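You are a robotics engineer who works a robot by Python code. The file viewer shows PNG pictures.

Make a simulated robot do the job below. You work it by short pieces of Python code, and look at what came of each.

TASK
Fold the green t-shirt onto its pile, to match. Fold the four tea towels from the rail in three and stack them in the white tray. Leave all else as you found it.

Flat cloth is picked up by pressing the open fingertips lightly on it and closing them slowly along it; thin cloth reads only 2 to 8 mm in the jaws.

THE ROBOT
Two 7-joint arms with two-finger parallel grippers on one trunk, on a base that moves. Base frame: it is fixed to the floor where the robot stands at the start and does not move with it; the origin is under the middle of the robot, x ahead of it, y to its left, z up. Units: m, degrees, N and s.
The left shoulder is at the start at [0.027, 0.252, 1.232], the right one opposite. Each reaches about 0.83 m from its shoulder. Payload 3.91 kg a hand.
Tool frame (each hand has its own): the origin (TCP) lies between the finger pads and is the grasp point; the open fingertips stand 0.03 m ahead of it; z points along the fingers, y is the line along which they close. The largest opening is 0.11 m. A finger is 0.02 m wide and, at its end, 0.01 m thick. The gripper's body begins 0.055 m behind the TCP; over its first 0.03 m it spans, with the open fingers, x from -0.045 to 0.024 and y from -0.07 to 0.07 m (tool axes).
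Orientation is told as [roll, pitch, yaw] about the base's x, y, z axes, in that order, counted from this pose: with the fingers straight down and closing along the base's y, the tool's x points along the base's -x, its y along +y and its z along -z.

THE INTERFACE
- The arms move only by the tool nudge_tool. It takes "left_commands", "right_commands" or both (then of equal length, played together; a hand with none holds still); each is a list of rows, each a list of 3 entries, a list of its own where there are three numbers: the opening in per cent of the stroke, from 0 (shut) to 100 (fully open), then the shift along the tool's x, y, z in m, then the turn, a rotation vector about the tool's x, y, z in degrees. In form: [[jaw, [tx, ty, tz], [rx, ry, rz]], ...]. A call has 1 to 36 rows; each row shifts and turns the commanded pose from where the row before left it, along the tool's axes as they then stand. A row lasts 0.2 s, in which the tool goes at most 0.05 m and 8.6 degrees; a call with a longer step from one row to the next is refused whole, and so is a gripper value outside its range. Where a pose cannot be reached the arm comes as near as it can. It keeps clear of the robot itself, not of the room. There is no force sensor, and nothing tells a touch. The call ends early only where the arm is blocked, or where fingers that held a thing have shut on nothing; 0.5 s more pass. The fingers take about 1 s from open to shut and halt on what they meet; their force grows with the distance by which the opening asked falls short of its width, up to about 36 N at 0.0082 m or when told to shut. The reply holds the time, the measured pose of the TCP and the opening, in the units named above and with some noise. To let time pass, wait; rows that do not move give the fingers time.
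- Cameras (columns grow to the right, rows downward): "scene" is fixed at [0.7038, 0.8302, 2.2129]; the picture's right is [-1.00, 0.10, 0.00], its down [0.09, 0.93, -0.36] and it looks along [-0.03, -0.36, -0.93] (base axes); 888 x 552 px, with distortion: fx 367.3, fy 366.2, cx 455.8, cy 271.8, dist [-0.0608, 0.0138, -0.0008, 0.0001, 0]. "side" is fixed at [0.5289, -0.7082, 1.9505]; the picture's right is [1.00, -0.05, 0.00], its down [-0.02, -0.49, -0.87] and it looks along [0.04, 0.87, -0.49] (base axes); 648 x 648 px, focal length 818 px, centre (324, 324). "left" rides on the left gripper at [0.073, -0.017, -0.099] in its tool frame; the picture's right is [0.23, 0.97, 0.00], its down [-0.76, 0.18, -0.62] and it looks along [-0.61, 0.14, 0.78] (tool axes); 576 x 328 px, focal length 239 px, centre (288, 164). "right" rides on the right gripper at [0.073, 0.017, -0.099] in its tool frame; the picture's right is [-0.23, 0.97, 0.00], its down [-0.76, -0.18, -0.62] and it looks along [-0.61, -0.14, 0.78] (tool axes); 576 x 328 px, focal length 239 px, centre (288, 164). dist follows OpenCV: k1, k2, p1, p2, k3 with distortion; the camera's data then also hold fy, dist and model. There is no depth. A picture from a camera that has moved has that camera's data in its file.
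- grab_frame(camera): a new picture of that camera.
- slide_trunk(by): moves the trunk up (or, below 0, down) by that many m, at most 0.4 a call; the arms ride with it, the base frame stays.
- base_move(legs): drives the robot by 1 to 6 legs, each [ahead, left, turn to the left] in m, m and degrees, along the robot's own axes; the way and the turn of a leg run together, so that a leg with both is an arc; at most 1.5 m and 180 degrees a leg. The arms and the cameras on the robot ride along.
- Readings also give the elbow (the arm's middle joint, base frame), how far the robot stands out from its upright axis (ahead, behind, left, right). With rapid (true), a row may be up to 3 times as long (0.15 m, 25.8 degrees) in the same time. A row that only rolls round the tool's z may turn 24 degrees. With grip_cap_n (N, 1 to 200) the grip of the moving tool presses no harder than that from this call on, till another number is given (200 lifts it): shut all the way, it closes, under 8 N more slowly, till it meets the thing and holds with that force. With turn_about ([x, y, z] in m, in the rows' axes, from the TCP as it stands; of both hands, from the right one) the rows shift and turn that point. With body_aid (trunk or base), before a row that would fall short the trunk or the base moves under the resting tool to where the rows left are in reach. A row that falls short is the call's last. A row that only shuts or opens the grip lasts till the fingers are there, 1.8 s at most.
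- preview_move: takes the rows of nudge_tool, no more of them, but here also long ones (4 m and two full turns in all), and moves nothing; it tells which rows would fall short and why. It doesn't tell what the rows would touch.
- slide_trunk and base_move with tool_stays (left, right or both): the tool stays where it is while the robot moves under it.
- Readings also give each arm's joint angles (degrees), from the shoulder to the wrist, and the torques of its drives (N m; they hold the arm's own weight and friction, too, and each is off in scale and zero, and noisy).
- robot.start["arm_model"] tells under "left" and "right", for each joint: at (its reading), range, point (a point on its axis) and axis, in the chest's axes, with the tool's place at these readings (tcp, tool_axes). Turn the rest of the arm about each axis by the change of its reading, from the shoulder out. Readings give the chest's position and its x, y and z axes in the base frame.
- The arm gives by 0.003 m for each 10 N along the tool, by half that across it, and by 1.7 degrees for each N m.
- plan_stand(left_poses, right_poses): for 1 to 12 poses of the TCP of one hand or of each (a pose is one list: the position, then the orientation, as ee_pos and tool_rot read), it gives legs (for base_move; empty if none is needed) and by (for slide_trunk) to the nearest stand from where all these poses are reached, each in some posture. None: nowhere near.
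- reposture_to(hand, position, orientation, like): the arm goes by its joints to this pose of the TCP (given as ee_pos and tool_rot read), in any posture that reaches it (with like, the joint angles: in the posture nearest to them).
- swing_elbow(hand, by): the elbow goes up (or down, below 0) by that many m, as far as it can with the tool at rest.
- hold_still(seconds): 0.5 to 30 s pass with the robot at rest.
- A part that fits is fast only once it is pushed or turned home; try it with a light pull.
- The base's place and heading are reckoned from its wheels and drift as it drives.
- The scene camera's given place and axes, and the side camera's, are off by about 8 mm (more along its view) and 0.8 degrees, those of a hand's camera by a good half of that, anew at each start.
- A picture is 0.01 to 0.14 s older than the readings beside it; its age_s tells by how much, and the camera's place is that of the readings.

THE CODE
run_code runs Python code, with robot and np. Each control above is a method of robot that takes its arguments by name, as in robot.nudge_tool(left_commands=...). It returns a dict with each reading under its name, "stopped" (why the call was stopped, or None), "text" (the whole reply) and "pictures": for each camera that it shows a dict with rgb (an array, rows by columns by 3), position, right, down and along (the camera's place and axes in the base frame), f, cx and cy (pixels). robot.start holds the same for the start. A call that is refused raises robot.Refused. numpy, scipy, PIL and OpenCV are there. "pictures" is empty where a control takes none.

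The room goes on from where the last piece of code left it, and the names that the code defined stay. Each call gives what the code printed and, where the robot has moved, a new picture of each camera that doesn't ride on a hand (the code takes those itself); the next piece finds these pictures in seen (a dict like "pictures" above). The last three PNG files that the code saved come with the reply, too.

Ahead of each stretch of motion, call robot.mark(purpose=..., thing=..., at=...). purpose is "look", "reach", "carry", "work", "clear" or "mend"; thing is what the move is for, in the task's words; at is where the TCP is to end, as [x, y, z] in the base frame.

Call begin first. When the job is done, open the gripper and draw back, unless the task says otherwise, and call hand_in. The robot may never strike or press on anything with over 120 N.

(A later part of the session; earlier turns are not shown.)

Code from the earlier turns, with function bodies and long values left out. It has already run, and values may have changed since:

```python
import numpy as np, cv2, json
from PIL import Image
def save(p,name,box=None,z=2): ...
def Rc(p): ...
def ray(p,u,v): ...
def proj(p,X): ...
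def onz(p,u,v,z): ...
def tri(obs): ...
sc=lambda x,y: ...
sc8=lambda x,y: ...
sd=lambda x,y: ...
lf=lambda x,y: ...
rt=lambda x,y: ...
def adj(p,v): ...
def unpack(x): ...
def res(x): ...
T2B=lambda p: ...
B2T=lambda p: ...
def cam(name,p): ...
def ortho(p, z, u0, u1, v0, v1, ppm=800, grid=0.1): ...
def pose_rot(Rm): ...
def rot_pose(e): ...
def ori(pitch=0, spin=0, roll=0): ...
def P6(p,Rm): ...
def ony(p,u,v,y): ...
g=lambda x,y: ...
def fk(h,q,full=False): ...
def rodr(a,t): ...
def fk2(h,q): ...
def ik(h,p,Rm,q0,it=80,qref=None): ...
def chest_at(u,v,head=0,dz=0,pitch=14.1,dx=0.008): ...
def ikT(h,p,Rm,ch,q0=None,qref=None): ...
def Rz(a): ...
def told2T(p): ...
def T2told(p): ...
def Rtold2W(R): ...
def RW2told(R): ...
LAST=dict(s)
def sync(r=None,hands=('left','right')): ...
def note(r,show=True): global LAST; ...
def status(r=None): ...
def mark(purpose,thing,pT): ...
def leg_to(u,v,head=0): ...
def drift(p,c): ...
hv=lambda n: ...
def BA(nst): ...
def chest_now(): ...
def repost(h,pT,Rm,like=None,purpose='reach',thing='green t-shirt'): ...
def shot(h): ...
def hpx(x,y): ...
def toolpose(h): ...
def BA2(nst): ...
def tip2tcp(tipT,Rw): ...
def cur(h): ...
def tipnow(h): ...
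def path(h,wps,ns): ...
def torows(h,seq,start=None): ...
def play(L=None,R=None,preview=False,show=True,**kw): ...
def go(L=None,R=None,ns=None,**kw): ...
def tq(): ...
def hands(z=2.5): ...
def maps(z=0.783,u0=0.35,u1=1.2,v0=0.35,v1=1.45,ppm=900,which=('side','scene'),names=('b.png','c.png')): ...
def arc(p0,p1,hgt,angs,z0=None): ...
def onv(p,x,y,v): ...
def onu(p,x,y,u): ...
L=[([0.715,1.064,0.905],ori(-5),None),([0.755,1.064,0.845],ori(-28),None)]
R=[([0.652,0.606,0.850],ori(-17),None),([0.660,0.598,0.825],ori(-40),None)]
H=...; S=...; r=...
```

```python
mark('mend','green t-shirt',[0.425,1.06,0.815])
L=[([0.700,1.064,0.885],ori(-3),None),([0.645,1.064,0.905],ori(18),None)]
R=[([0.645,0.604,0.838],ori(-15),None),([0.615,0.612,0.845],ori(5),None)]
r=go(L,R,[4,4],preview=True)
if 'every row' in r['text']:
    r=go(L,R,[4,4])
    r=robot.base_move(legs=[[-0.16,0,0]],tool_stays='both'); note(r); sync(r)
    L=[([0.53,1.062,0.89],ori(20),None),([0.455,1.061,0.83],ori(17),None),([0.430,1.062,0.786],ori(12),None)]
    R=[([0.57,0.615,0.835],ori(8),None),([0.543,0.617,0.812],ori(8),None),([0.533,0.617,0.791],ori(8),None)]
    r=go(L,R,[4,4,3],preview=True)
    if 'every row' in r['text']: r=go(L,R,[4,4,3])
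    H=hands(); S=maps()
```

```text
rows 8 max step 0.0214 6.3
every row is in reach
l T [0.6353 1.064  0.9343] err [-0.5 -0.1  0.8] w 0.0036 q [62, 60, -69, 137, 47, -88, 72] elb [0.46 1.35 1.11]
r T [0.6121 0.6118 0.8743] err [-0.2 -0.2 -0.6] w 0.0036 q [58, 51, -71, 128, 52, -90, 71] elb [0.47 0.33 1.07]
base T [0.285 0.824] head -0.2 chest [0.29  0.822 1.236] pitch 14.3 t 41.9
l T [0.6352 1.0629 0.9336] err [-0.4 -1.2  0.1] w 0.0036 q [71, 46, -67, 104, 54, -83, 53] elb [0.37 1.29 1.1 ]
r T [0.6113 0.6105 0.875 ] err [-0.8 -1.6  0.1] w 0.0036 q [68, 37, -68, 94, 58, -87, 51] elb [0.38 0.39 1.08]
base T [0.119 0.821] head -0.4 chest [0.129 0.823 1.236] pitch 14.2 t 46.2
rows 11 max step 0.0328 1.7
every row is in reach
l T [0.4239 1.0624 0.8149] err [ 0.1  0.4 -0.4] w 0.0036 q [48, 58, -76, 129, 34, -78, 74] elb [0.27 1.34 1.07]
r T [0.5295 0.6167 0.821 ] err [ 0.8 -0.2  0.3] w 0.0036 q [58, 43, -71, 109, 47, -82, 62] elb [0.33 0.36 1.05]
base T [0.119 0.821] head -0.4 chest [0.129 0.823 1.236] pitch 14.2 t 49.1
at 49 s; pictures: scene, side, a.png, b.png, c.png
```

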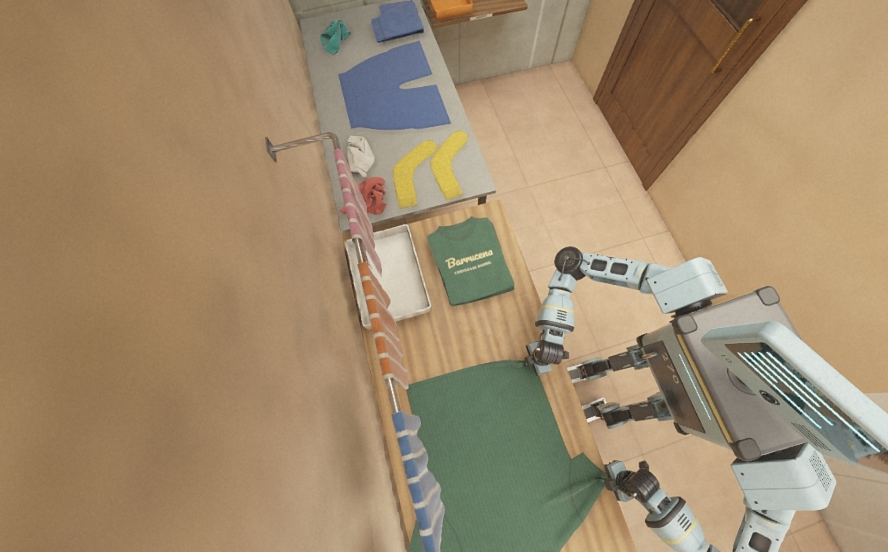

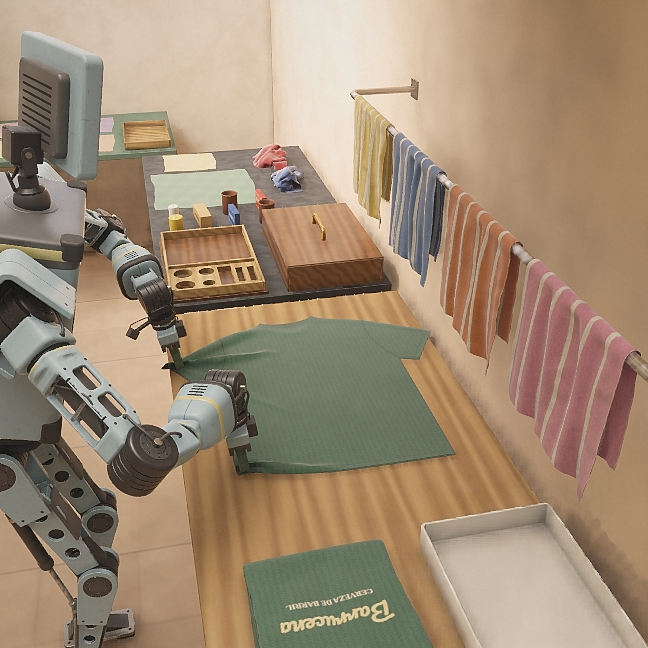

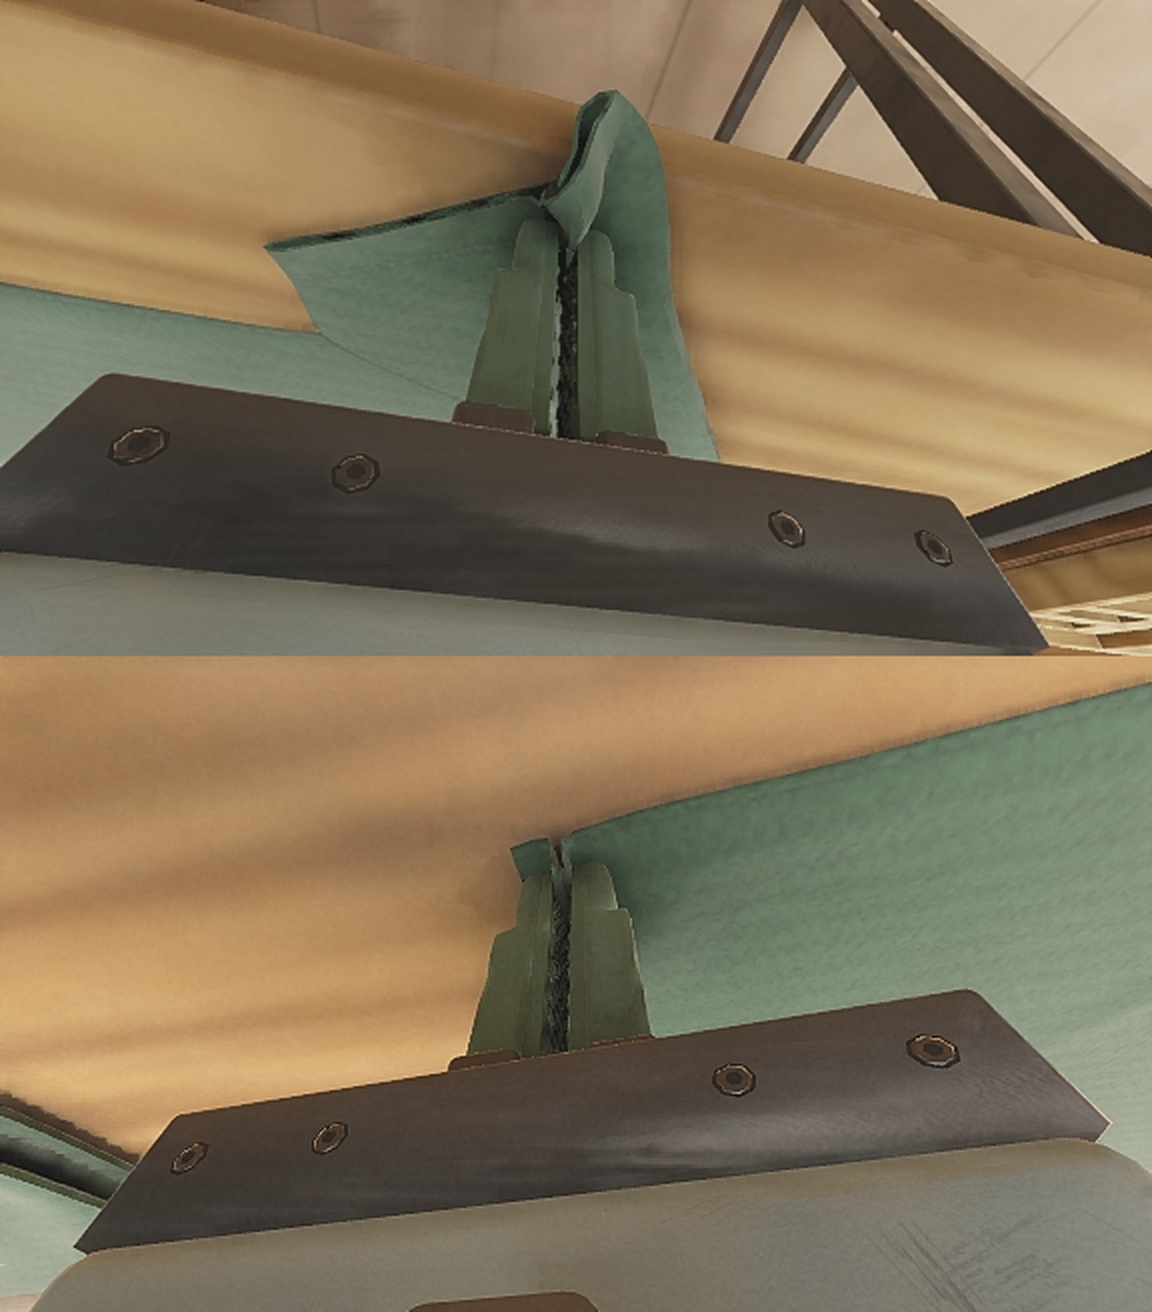

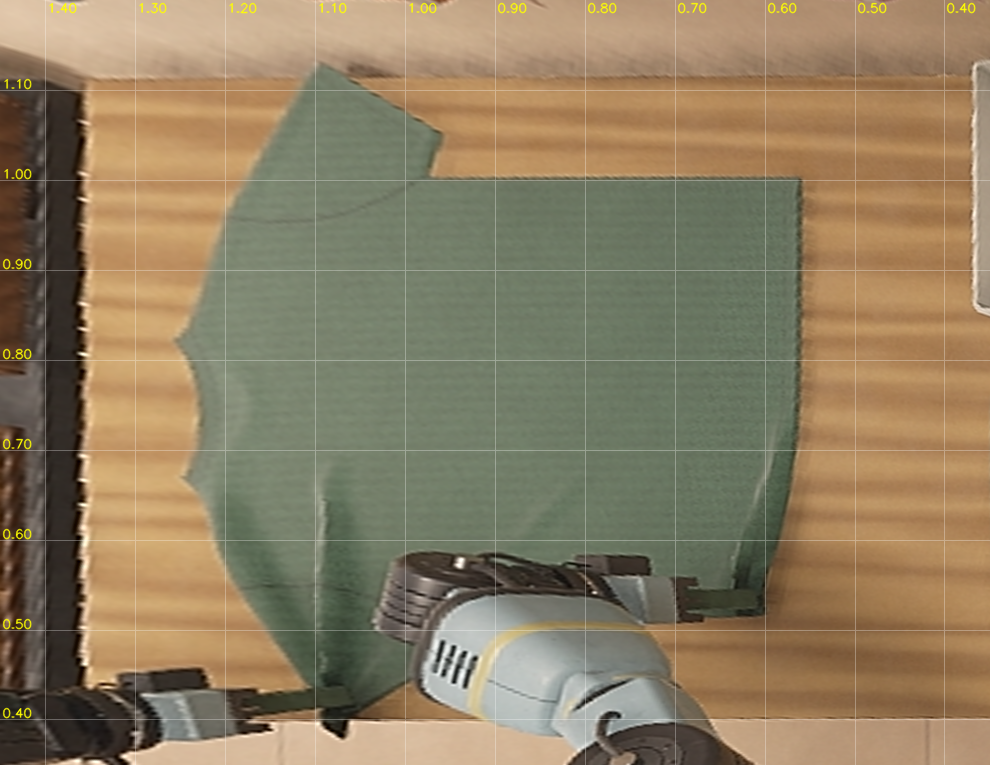

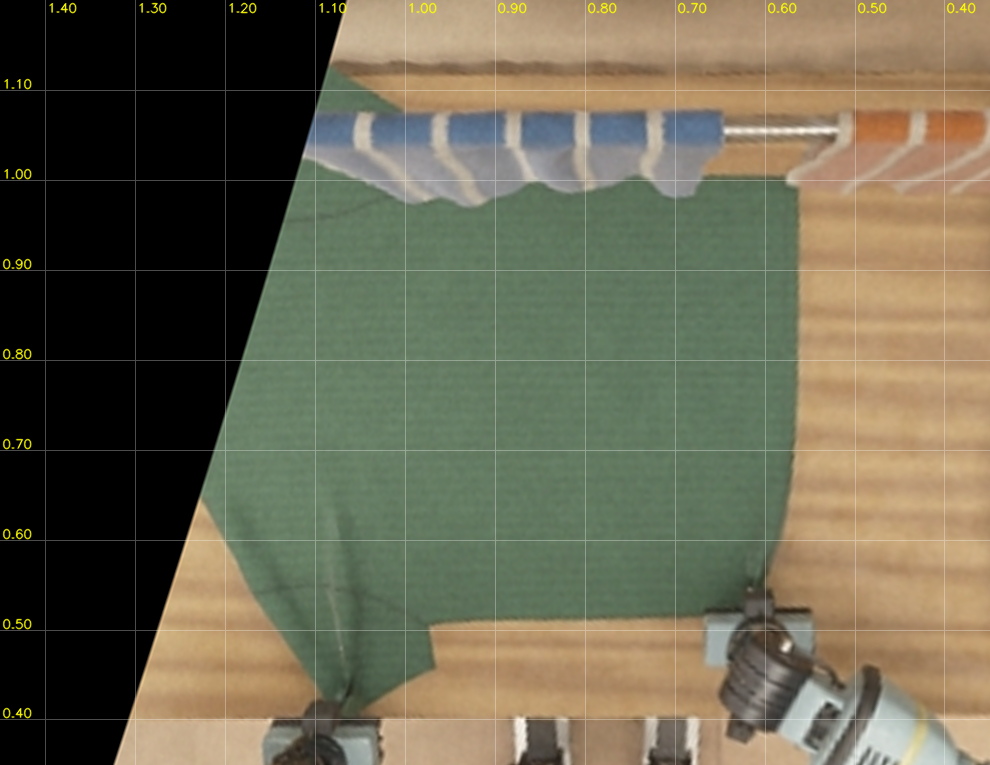

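```python
L=[([0.430,1.062,0.7790],None,0.0),([0.430,1.070,0.7790],None,0.052)]
R=[([0.533,0.617,0.7848],None,0.0),([0.533,0.595,0.7848],None,0.052)]
r=go(L,R,[1,7])
L=[([0.432,1.070,0.805],ori(8,-10),0.05),([0.437,1.072,0.825],ori(0,-90),0.04)]
R=[([0.534,0.595,0.81],ori(6,10),0.05),([0.535,0.590,0.825],ori(0,90),0.04)]
r=go(L,R,[2,10],preview=True)
if 'every row' in r['text']: r=go(L,R,[2,10])
H=hands(); S=maps()
```

```text
l T [0.4236 1.0687 0.8102] err [ 0.1 -1.3  1.9] w 0.0516 q [48, 59, -78, 129, 34, -76, 74] elb [0.27 1.34 1.07]
r T [0.5291 0.5956 0.8158] err [0.2 0.7 1.3] w 0.0518 q [56, 46, -71, 108, 48, -80, 59] elb [0.32 0.35 1.05]
base T [0.119 0.821] head -0.4 chest [0.129 0.823 1.236] pitch 14.2 t 51.3
rows 12 max step 0.016 8.0
every row is in reach
l T [0.4371 1.0713 0.8546] err [ 0.2 -0.6 -0.4] w 0.0406 q [68, 59, -87, 126, 58, -79, -20] elb [0.31 1.34 1.12]
r T [0.5351 0.5903 0.8548] err [ 0.1  0.3 -0.2] w 0.0398 q [72, 47, -82, 106, 65, -81, -31] elb [0.36 0.35 1.1 ]
base T [0.119 0.821] head -0.4 chest [0.129 0.822 1.236] pitch 14.2 t 54.2
at 54 s; pictures: scene, side, a.png, b.png, c.png
```

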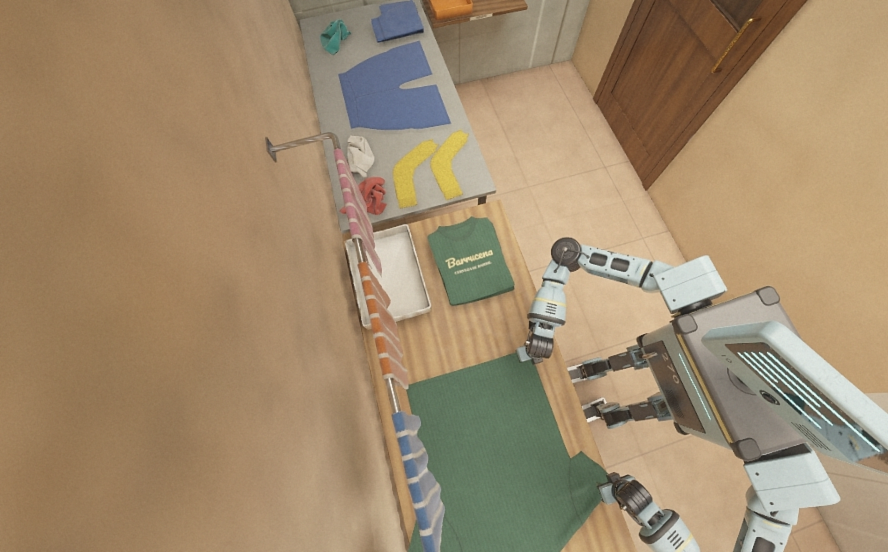

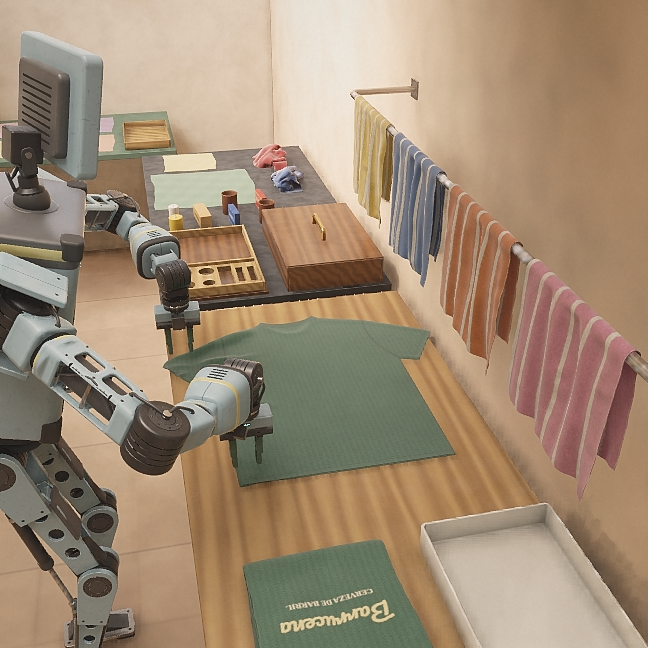

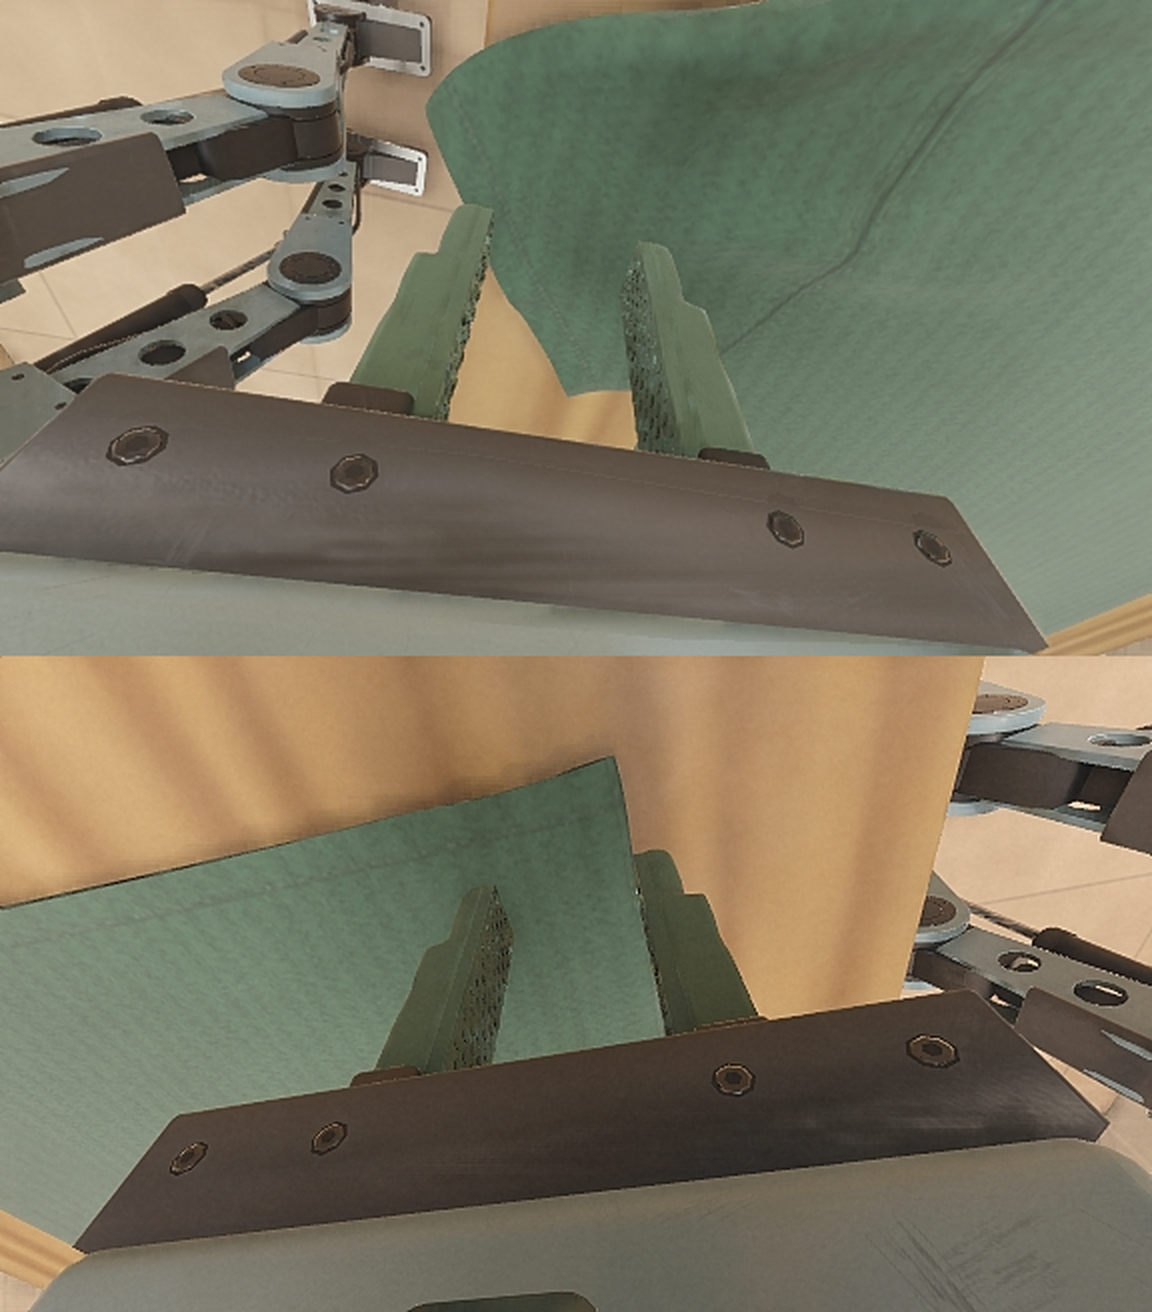

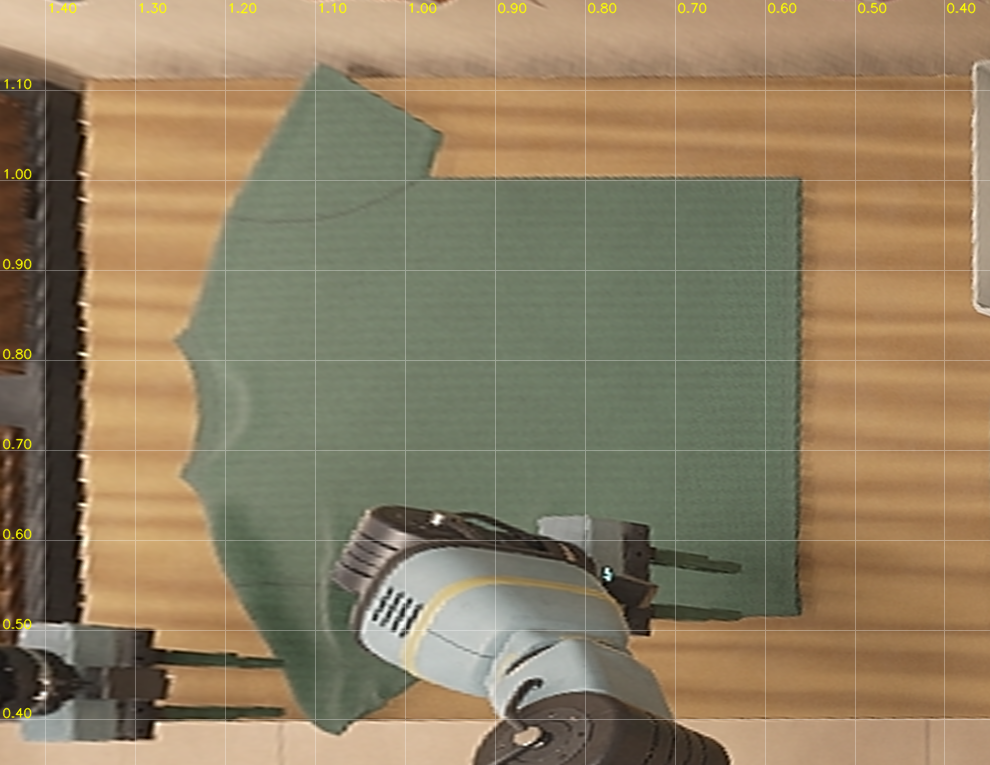

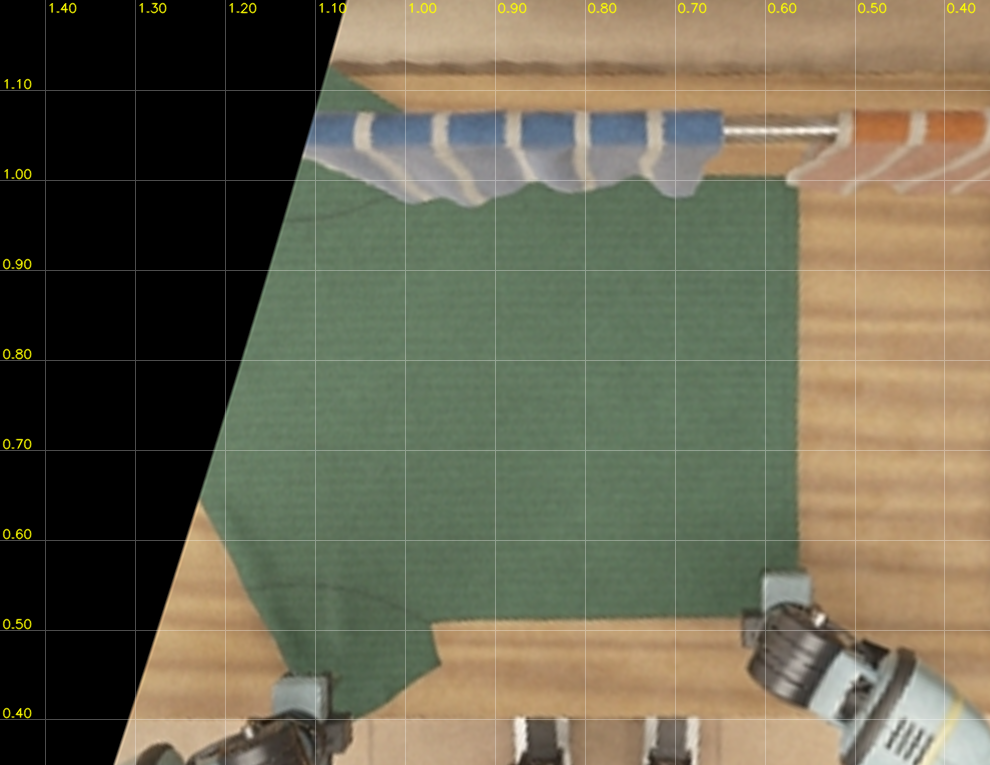

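```python
Image.fromarray(ortho(H['left'],0.783,0.35,0.65,0.9,1.2,2500,0.05)).save('a.png')
Image.fromarray(ortho(H['right'],0.787,0.45,0.7,0.5,0.75,2500,0.05)).save('b.png')
```

```text
at 54 s; pictures: a.png, b.png
```

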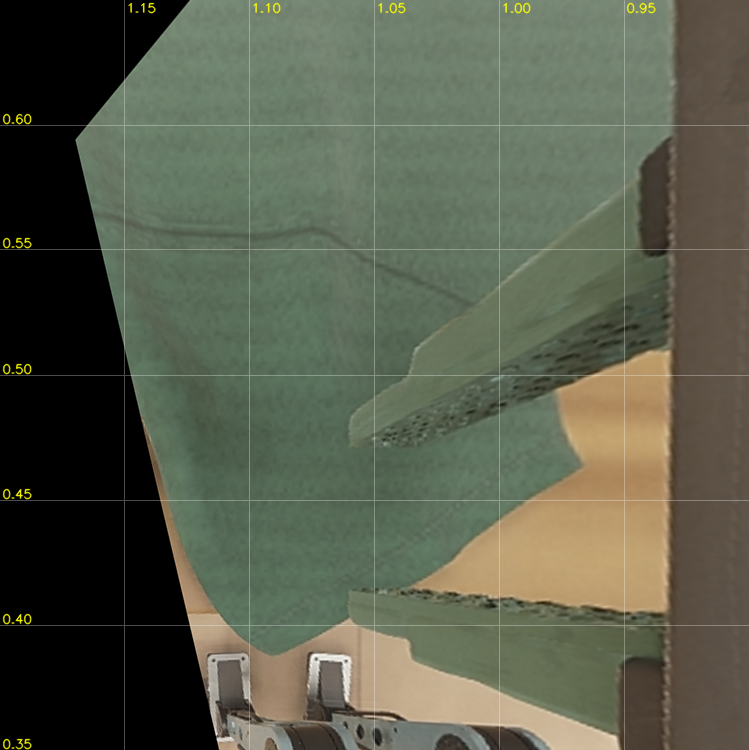

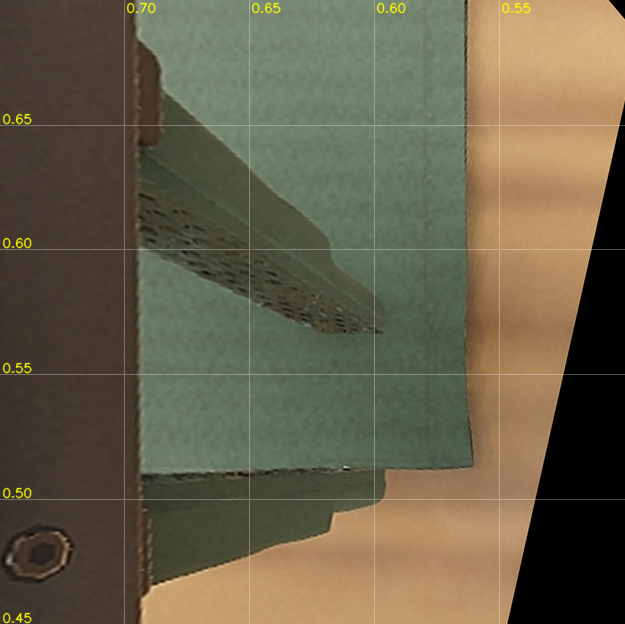

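```python
mark('mend','green t-shirt',[0.436,1.078,0.807])
r=go([([0.436,1.078,0.790],None,0.036),([0.436,1.078,0.7765],None,0.036)],[([0.538,0.585,0.796],None,0.036),([0.538,0.585,0.783],None,0.036)],[2,2]); tq()
H=hands()
```

```text
l T [0.4358 1.0771 0.8089] err [-0.  -0.9  2.4] w 0.0355 q [64, 58, -89, 121, 54, -74, -22] elb [0.31 1.34 1.1 ]
r T [0.5382 0.5852 0.8149] err [0.2 0.3 1.9] w 0.0358 q [69, 46, -83, 101, 62, -77, -33] elb [0.35 0.35 1.09]
base T [0.119 0.821] head -0.4 chest [0.128 0.823 1.237] pitch 14.1 t 55.3
l tip [0.4359 1.0772 0.7789] tq [9.86, 4.1, 2.84, 3.08, -0.16, 0.18, -0.03]
r tip [0.5383 0.5852 0.7849] tq [13.02, 3.2, 4.4, 2.49, 0.02, 0.06, -0.01]
at 56 s; pictures: scene, side, a.png
```

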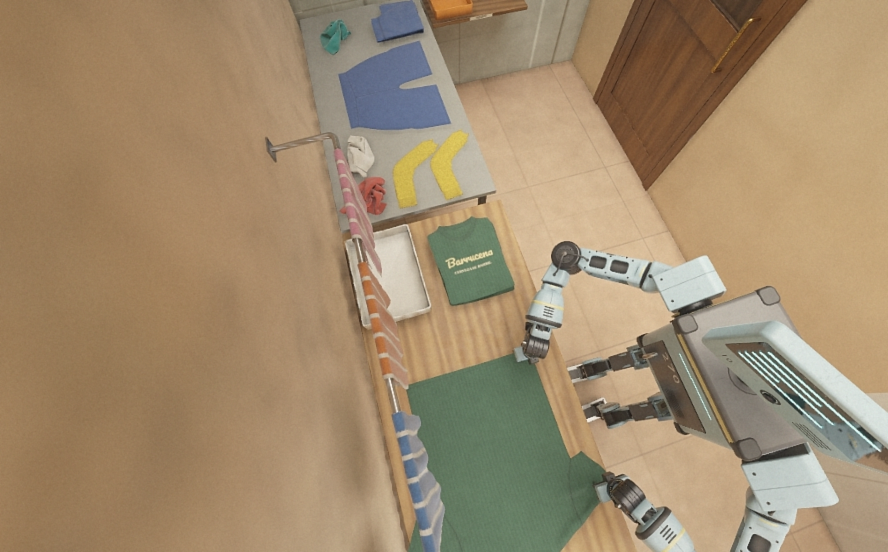

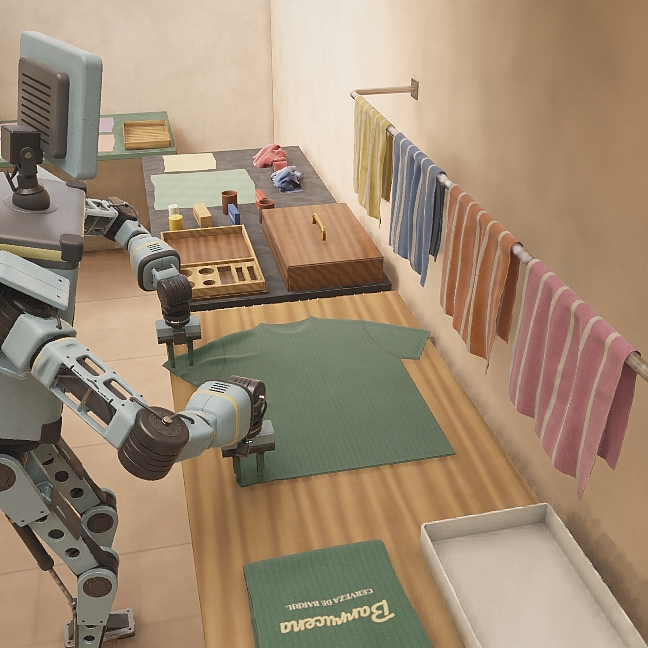

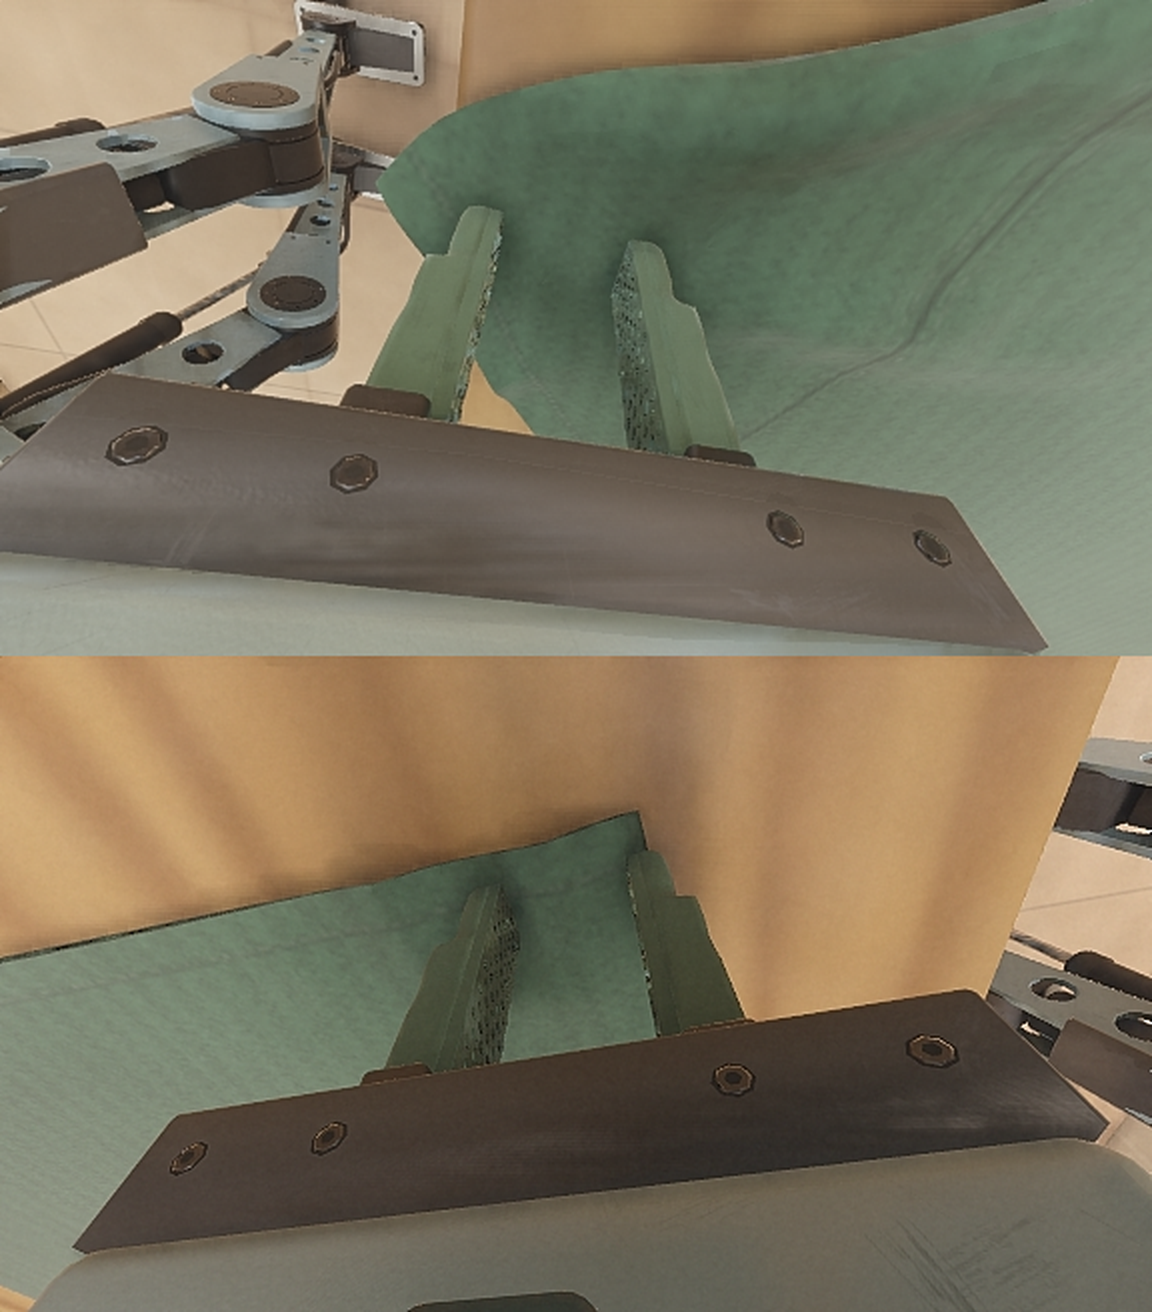

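```python
r=go([([0.452,1.078,0.7765],None,0.0),(None,None,0.0)],[([0.554,0.585,0.783],None,0.0),(None,None,0.0)],[7,2]); tq()
H=hands()
```

```text
l T [0.4514 1.0774 0.8089] err [-0.5 -0.7  2.4] w 0.0036 q [65, 56, -88, 118, 56, -74, -24] elb [0.31 1.33 1.1 ]
r T [0.5538 0.5853 0.8153] err [-0.3  0.2  2.3] w 0.0024 q [70, 44, -82, 98, 63, -77, -36] elb [0.36 0.36 1.09]
base T [0.119 0.821] head -0.4 chest [0.128 0.823 1.237] pitch 14.1 t 57.7
l tip [0.4513 1.0774 0.7789] tq [11.22, 4.66, 3.24, 2.42, -0.57, 0.22, 0.02]
r tip [0.5538 0.5854 0.7853] tq [13.78, 3.71, 4.19, 1.86, -0.2, -0.03, -0.02]
at 58 s; pictures: scene, side, a.png
```

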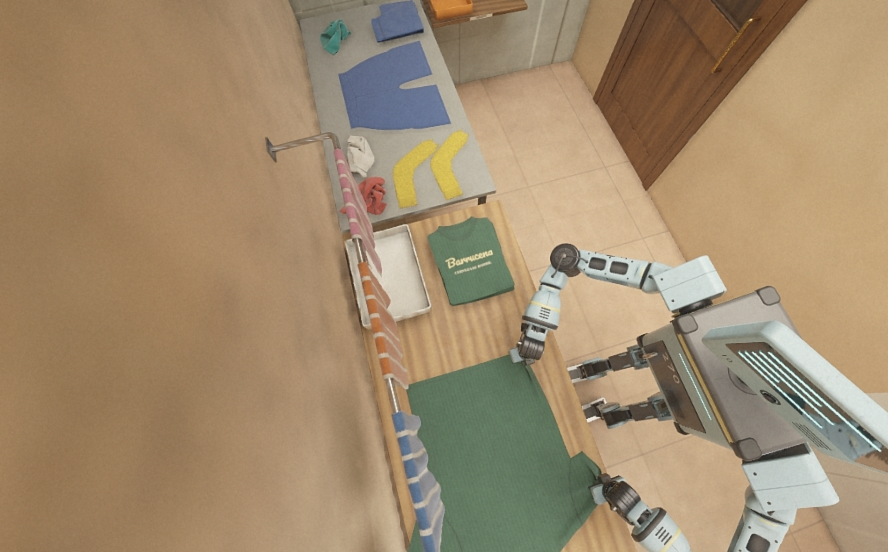

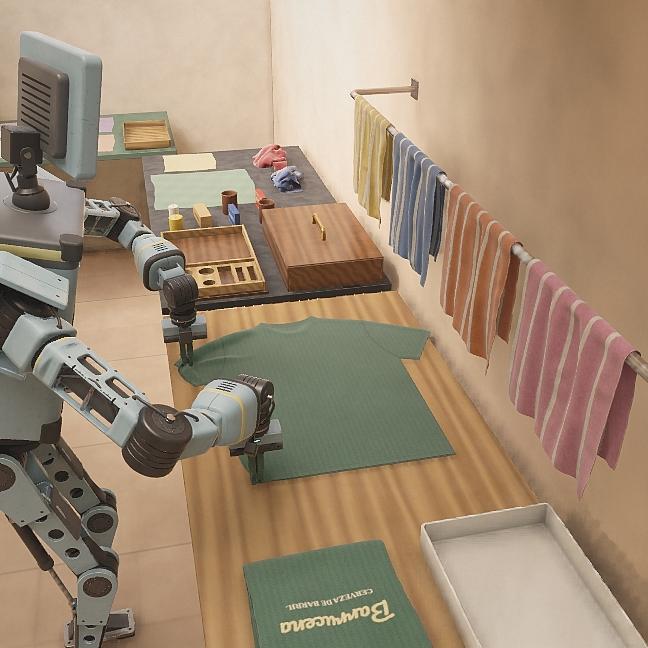

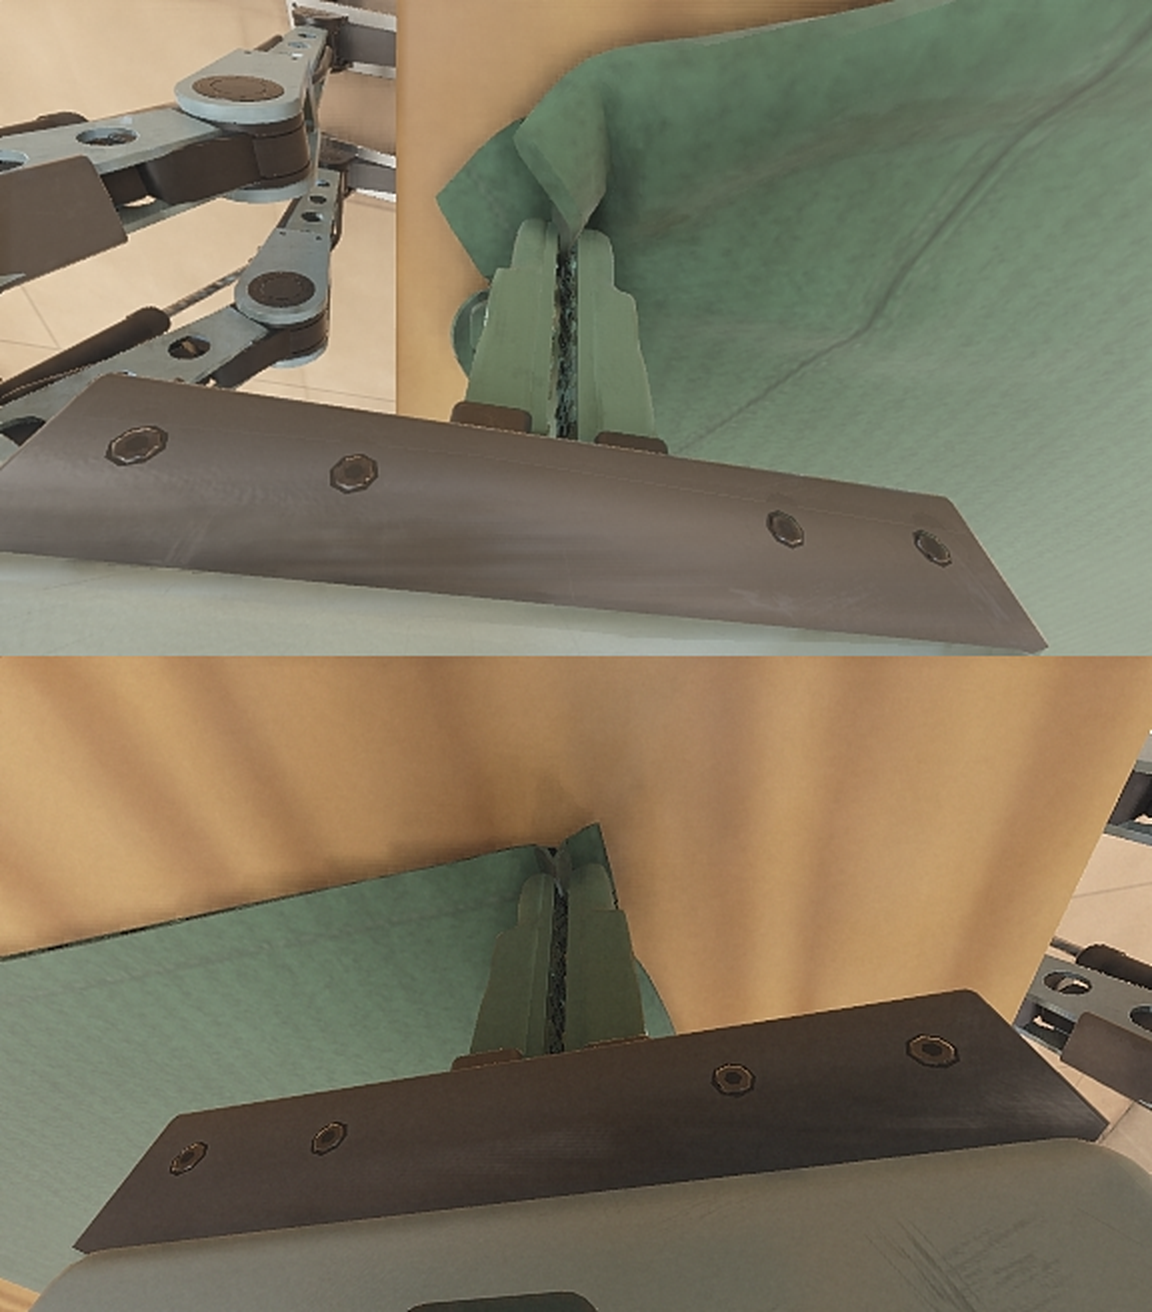

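```python
save(H['right'],'a.png',(230,70,330,150),10)
angs=np.linspace(0,110,12)[1:]
pl=arc([0.452,1.078,0.779],[0.765,1.078,0.80],0.125,angs); pr=arc([0.554,0.585,0.785],[0.678,0.585,0.80],0.046,angs)
SL=[(p,ori(a,-90),0) for p,a in zip(pl,np.interp(angs,[0,40,110],[0,10,0]))]; SR=[(p,ori(a,90),0) for p,a in zip(pr,np.interp(angs,[0,40,110],[0,5,-12]))]
r=play(SL,SR,preview=True); print(np.round(pl[-1],3),np.round(pr[-1],3))
```

```text
rows 11 max step 0.0281 2.5
every row is in reach
[0.662 1.078 0.909] [0.637 0.585 0.837]
at 58 s; pictures: scene, side, a.png
```

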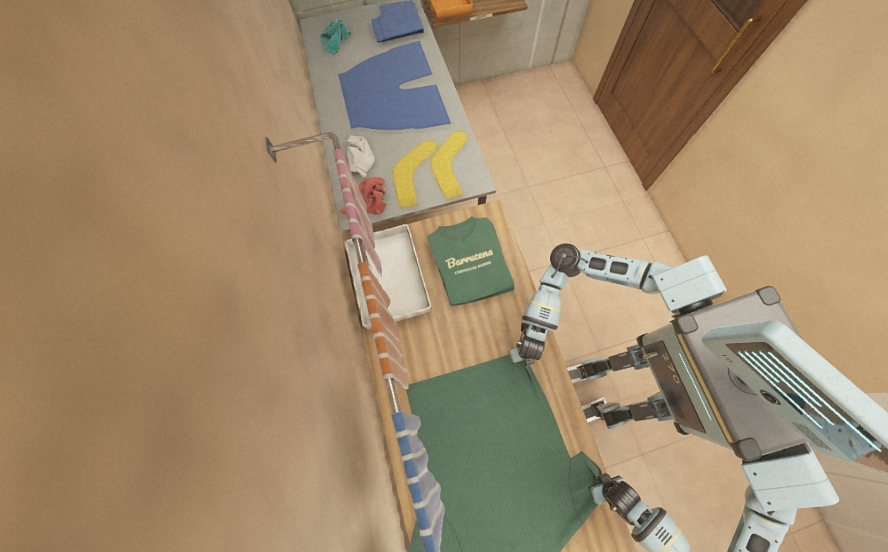

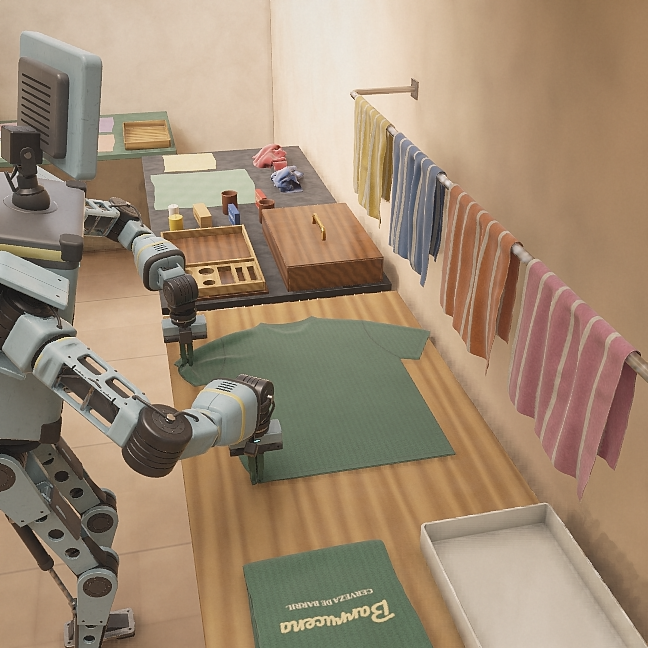

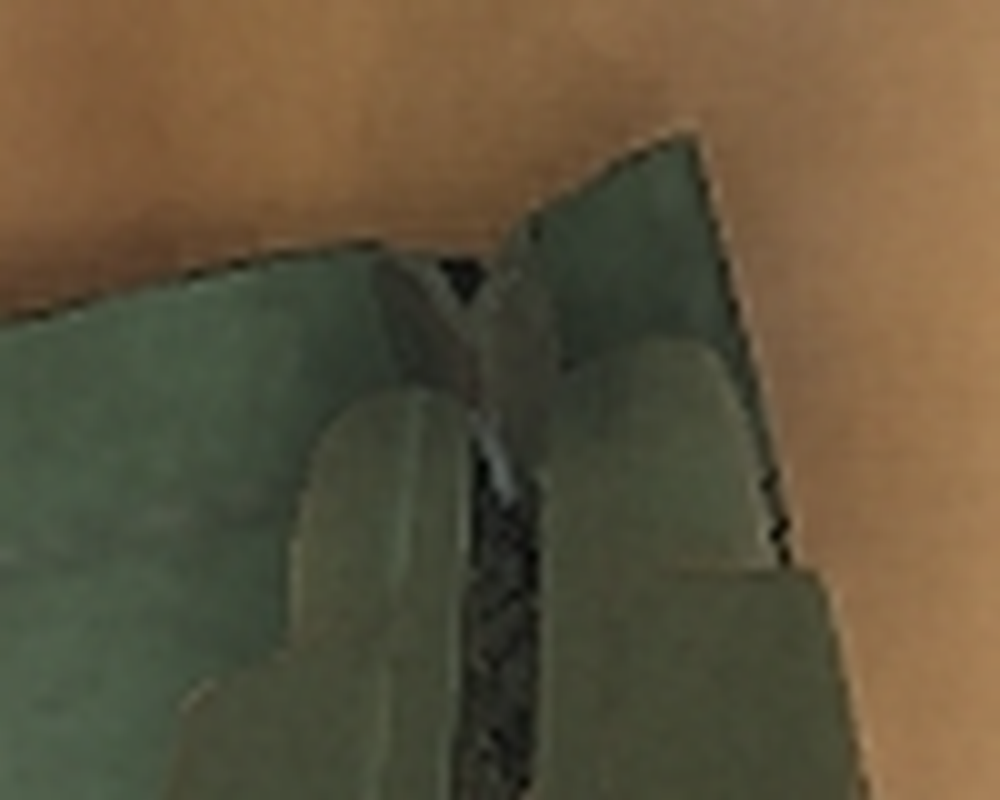

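```python
mark('work','green t-shirt',[0.662,1.078,0.939])
r=play(SL,SR)
H=hands(); S={c:shot(c) for c in('side','scene')}
save(S['side'],'b.png',(140,240,480,520),4); Image.fromarray(ortho(S['scene'],0.785,0.35,1.2,0.35,1.45,900)).save('c.png')
```

```text
l T [0.662  1.0773 0.9391] err [ 0.2 -0.7 -0.2] w 0.0036 q [85, 39, -77, 82, 75, -88, -48] elb [0.41 1.26 1.15]
r T [0.6446 0.585  0.8668] err [1.1 0.2 0.1] w 0.0022 q [80, 30, -80, 68, 79, -90, -54] elb [0.43 0.43 1.11]
base T [0.119 0.821] head -0.4 chest [0.129 0.823 1.236] pitch 14.2 t 60.4
at 62 s; pictures: scene, side, a.png, b.png, c.png
```

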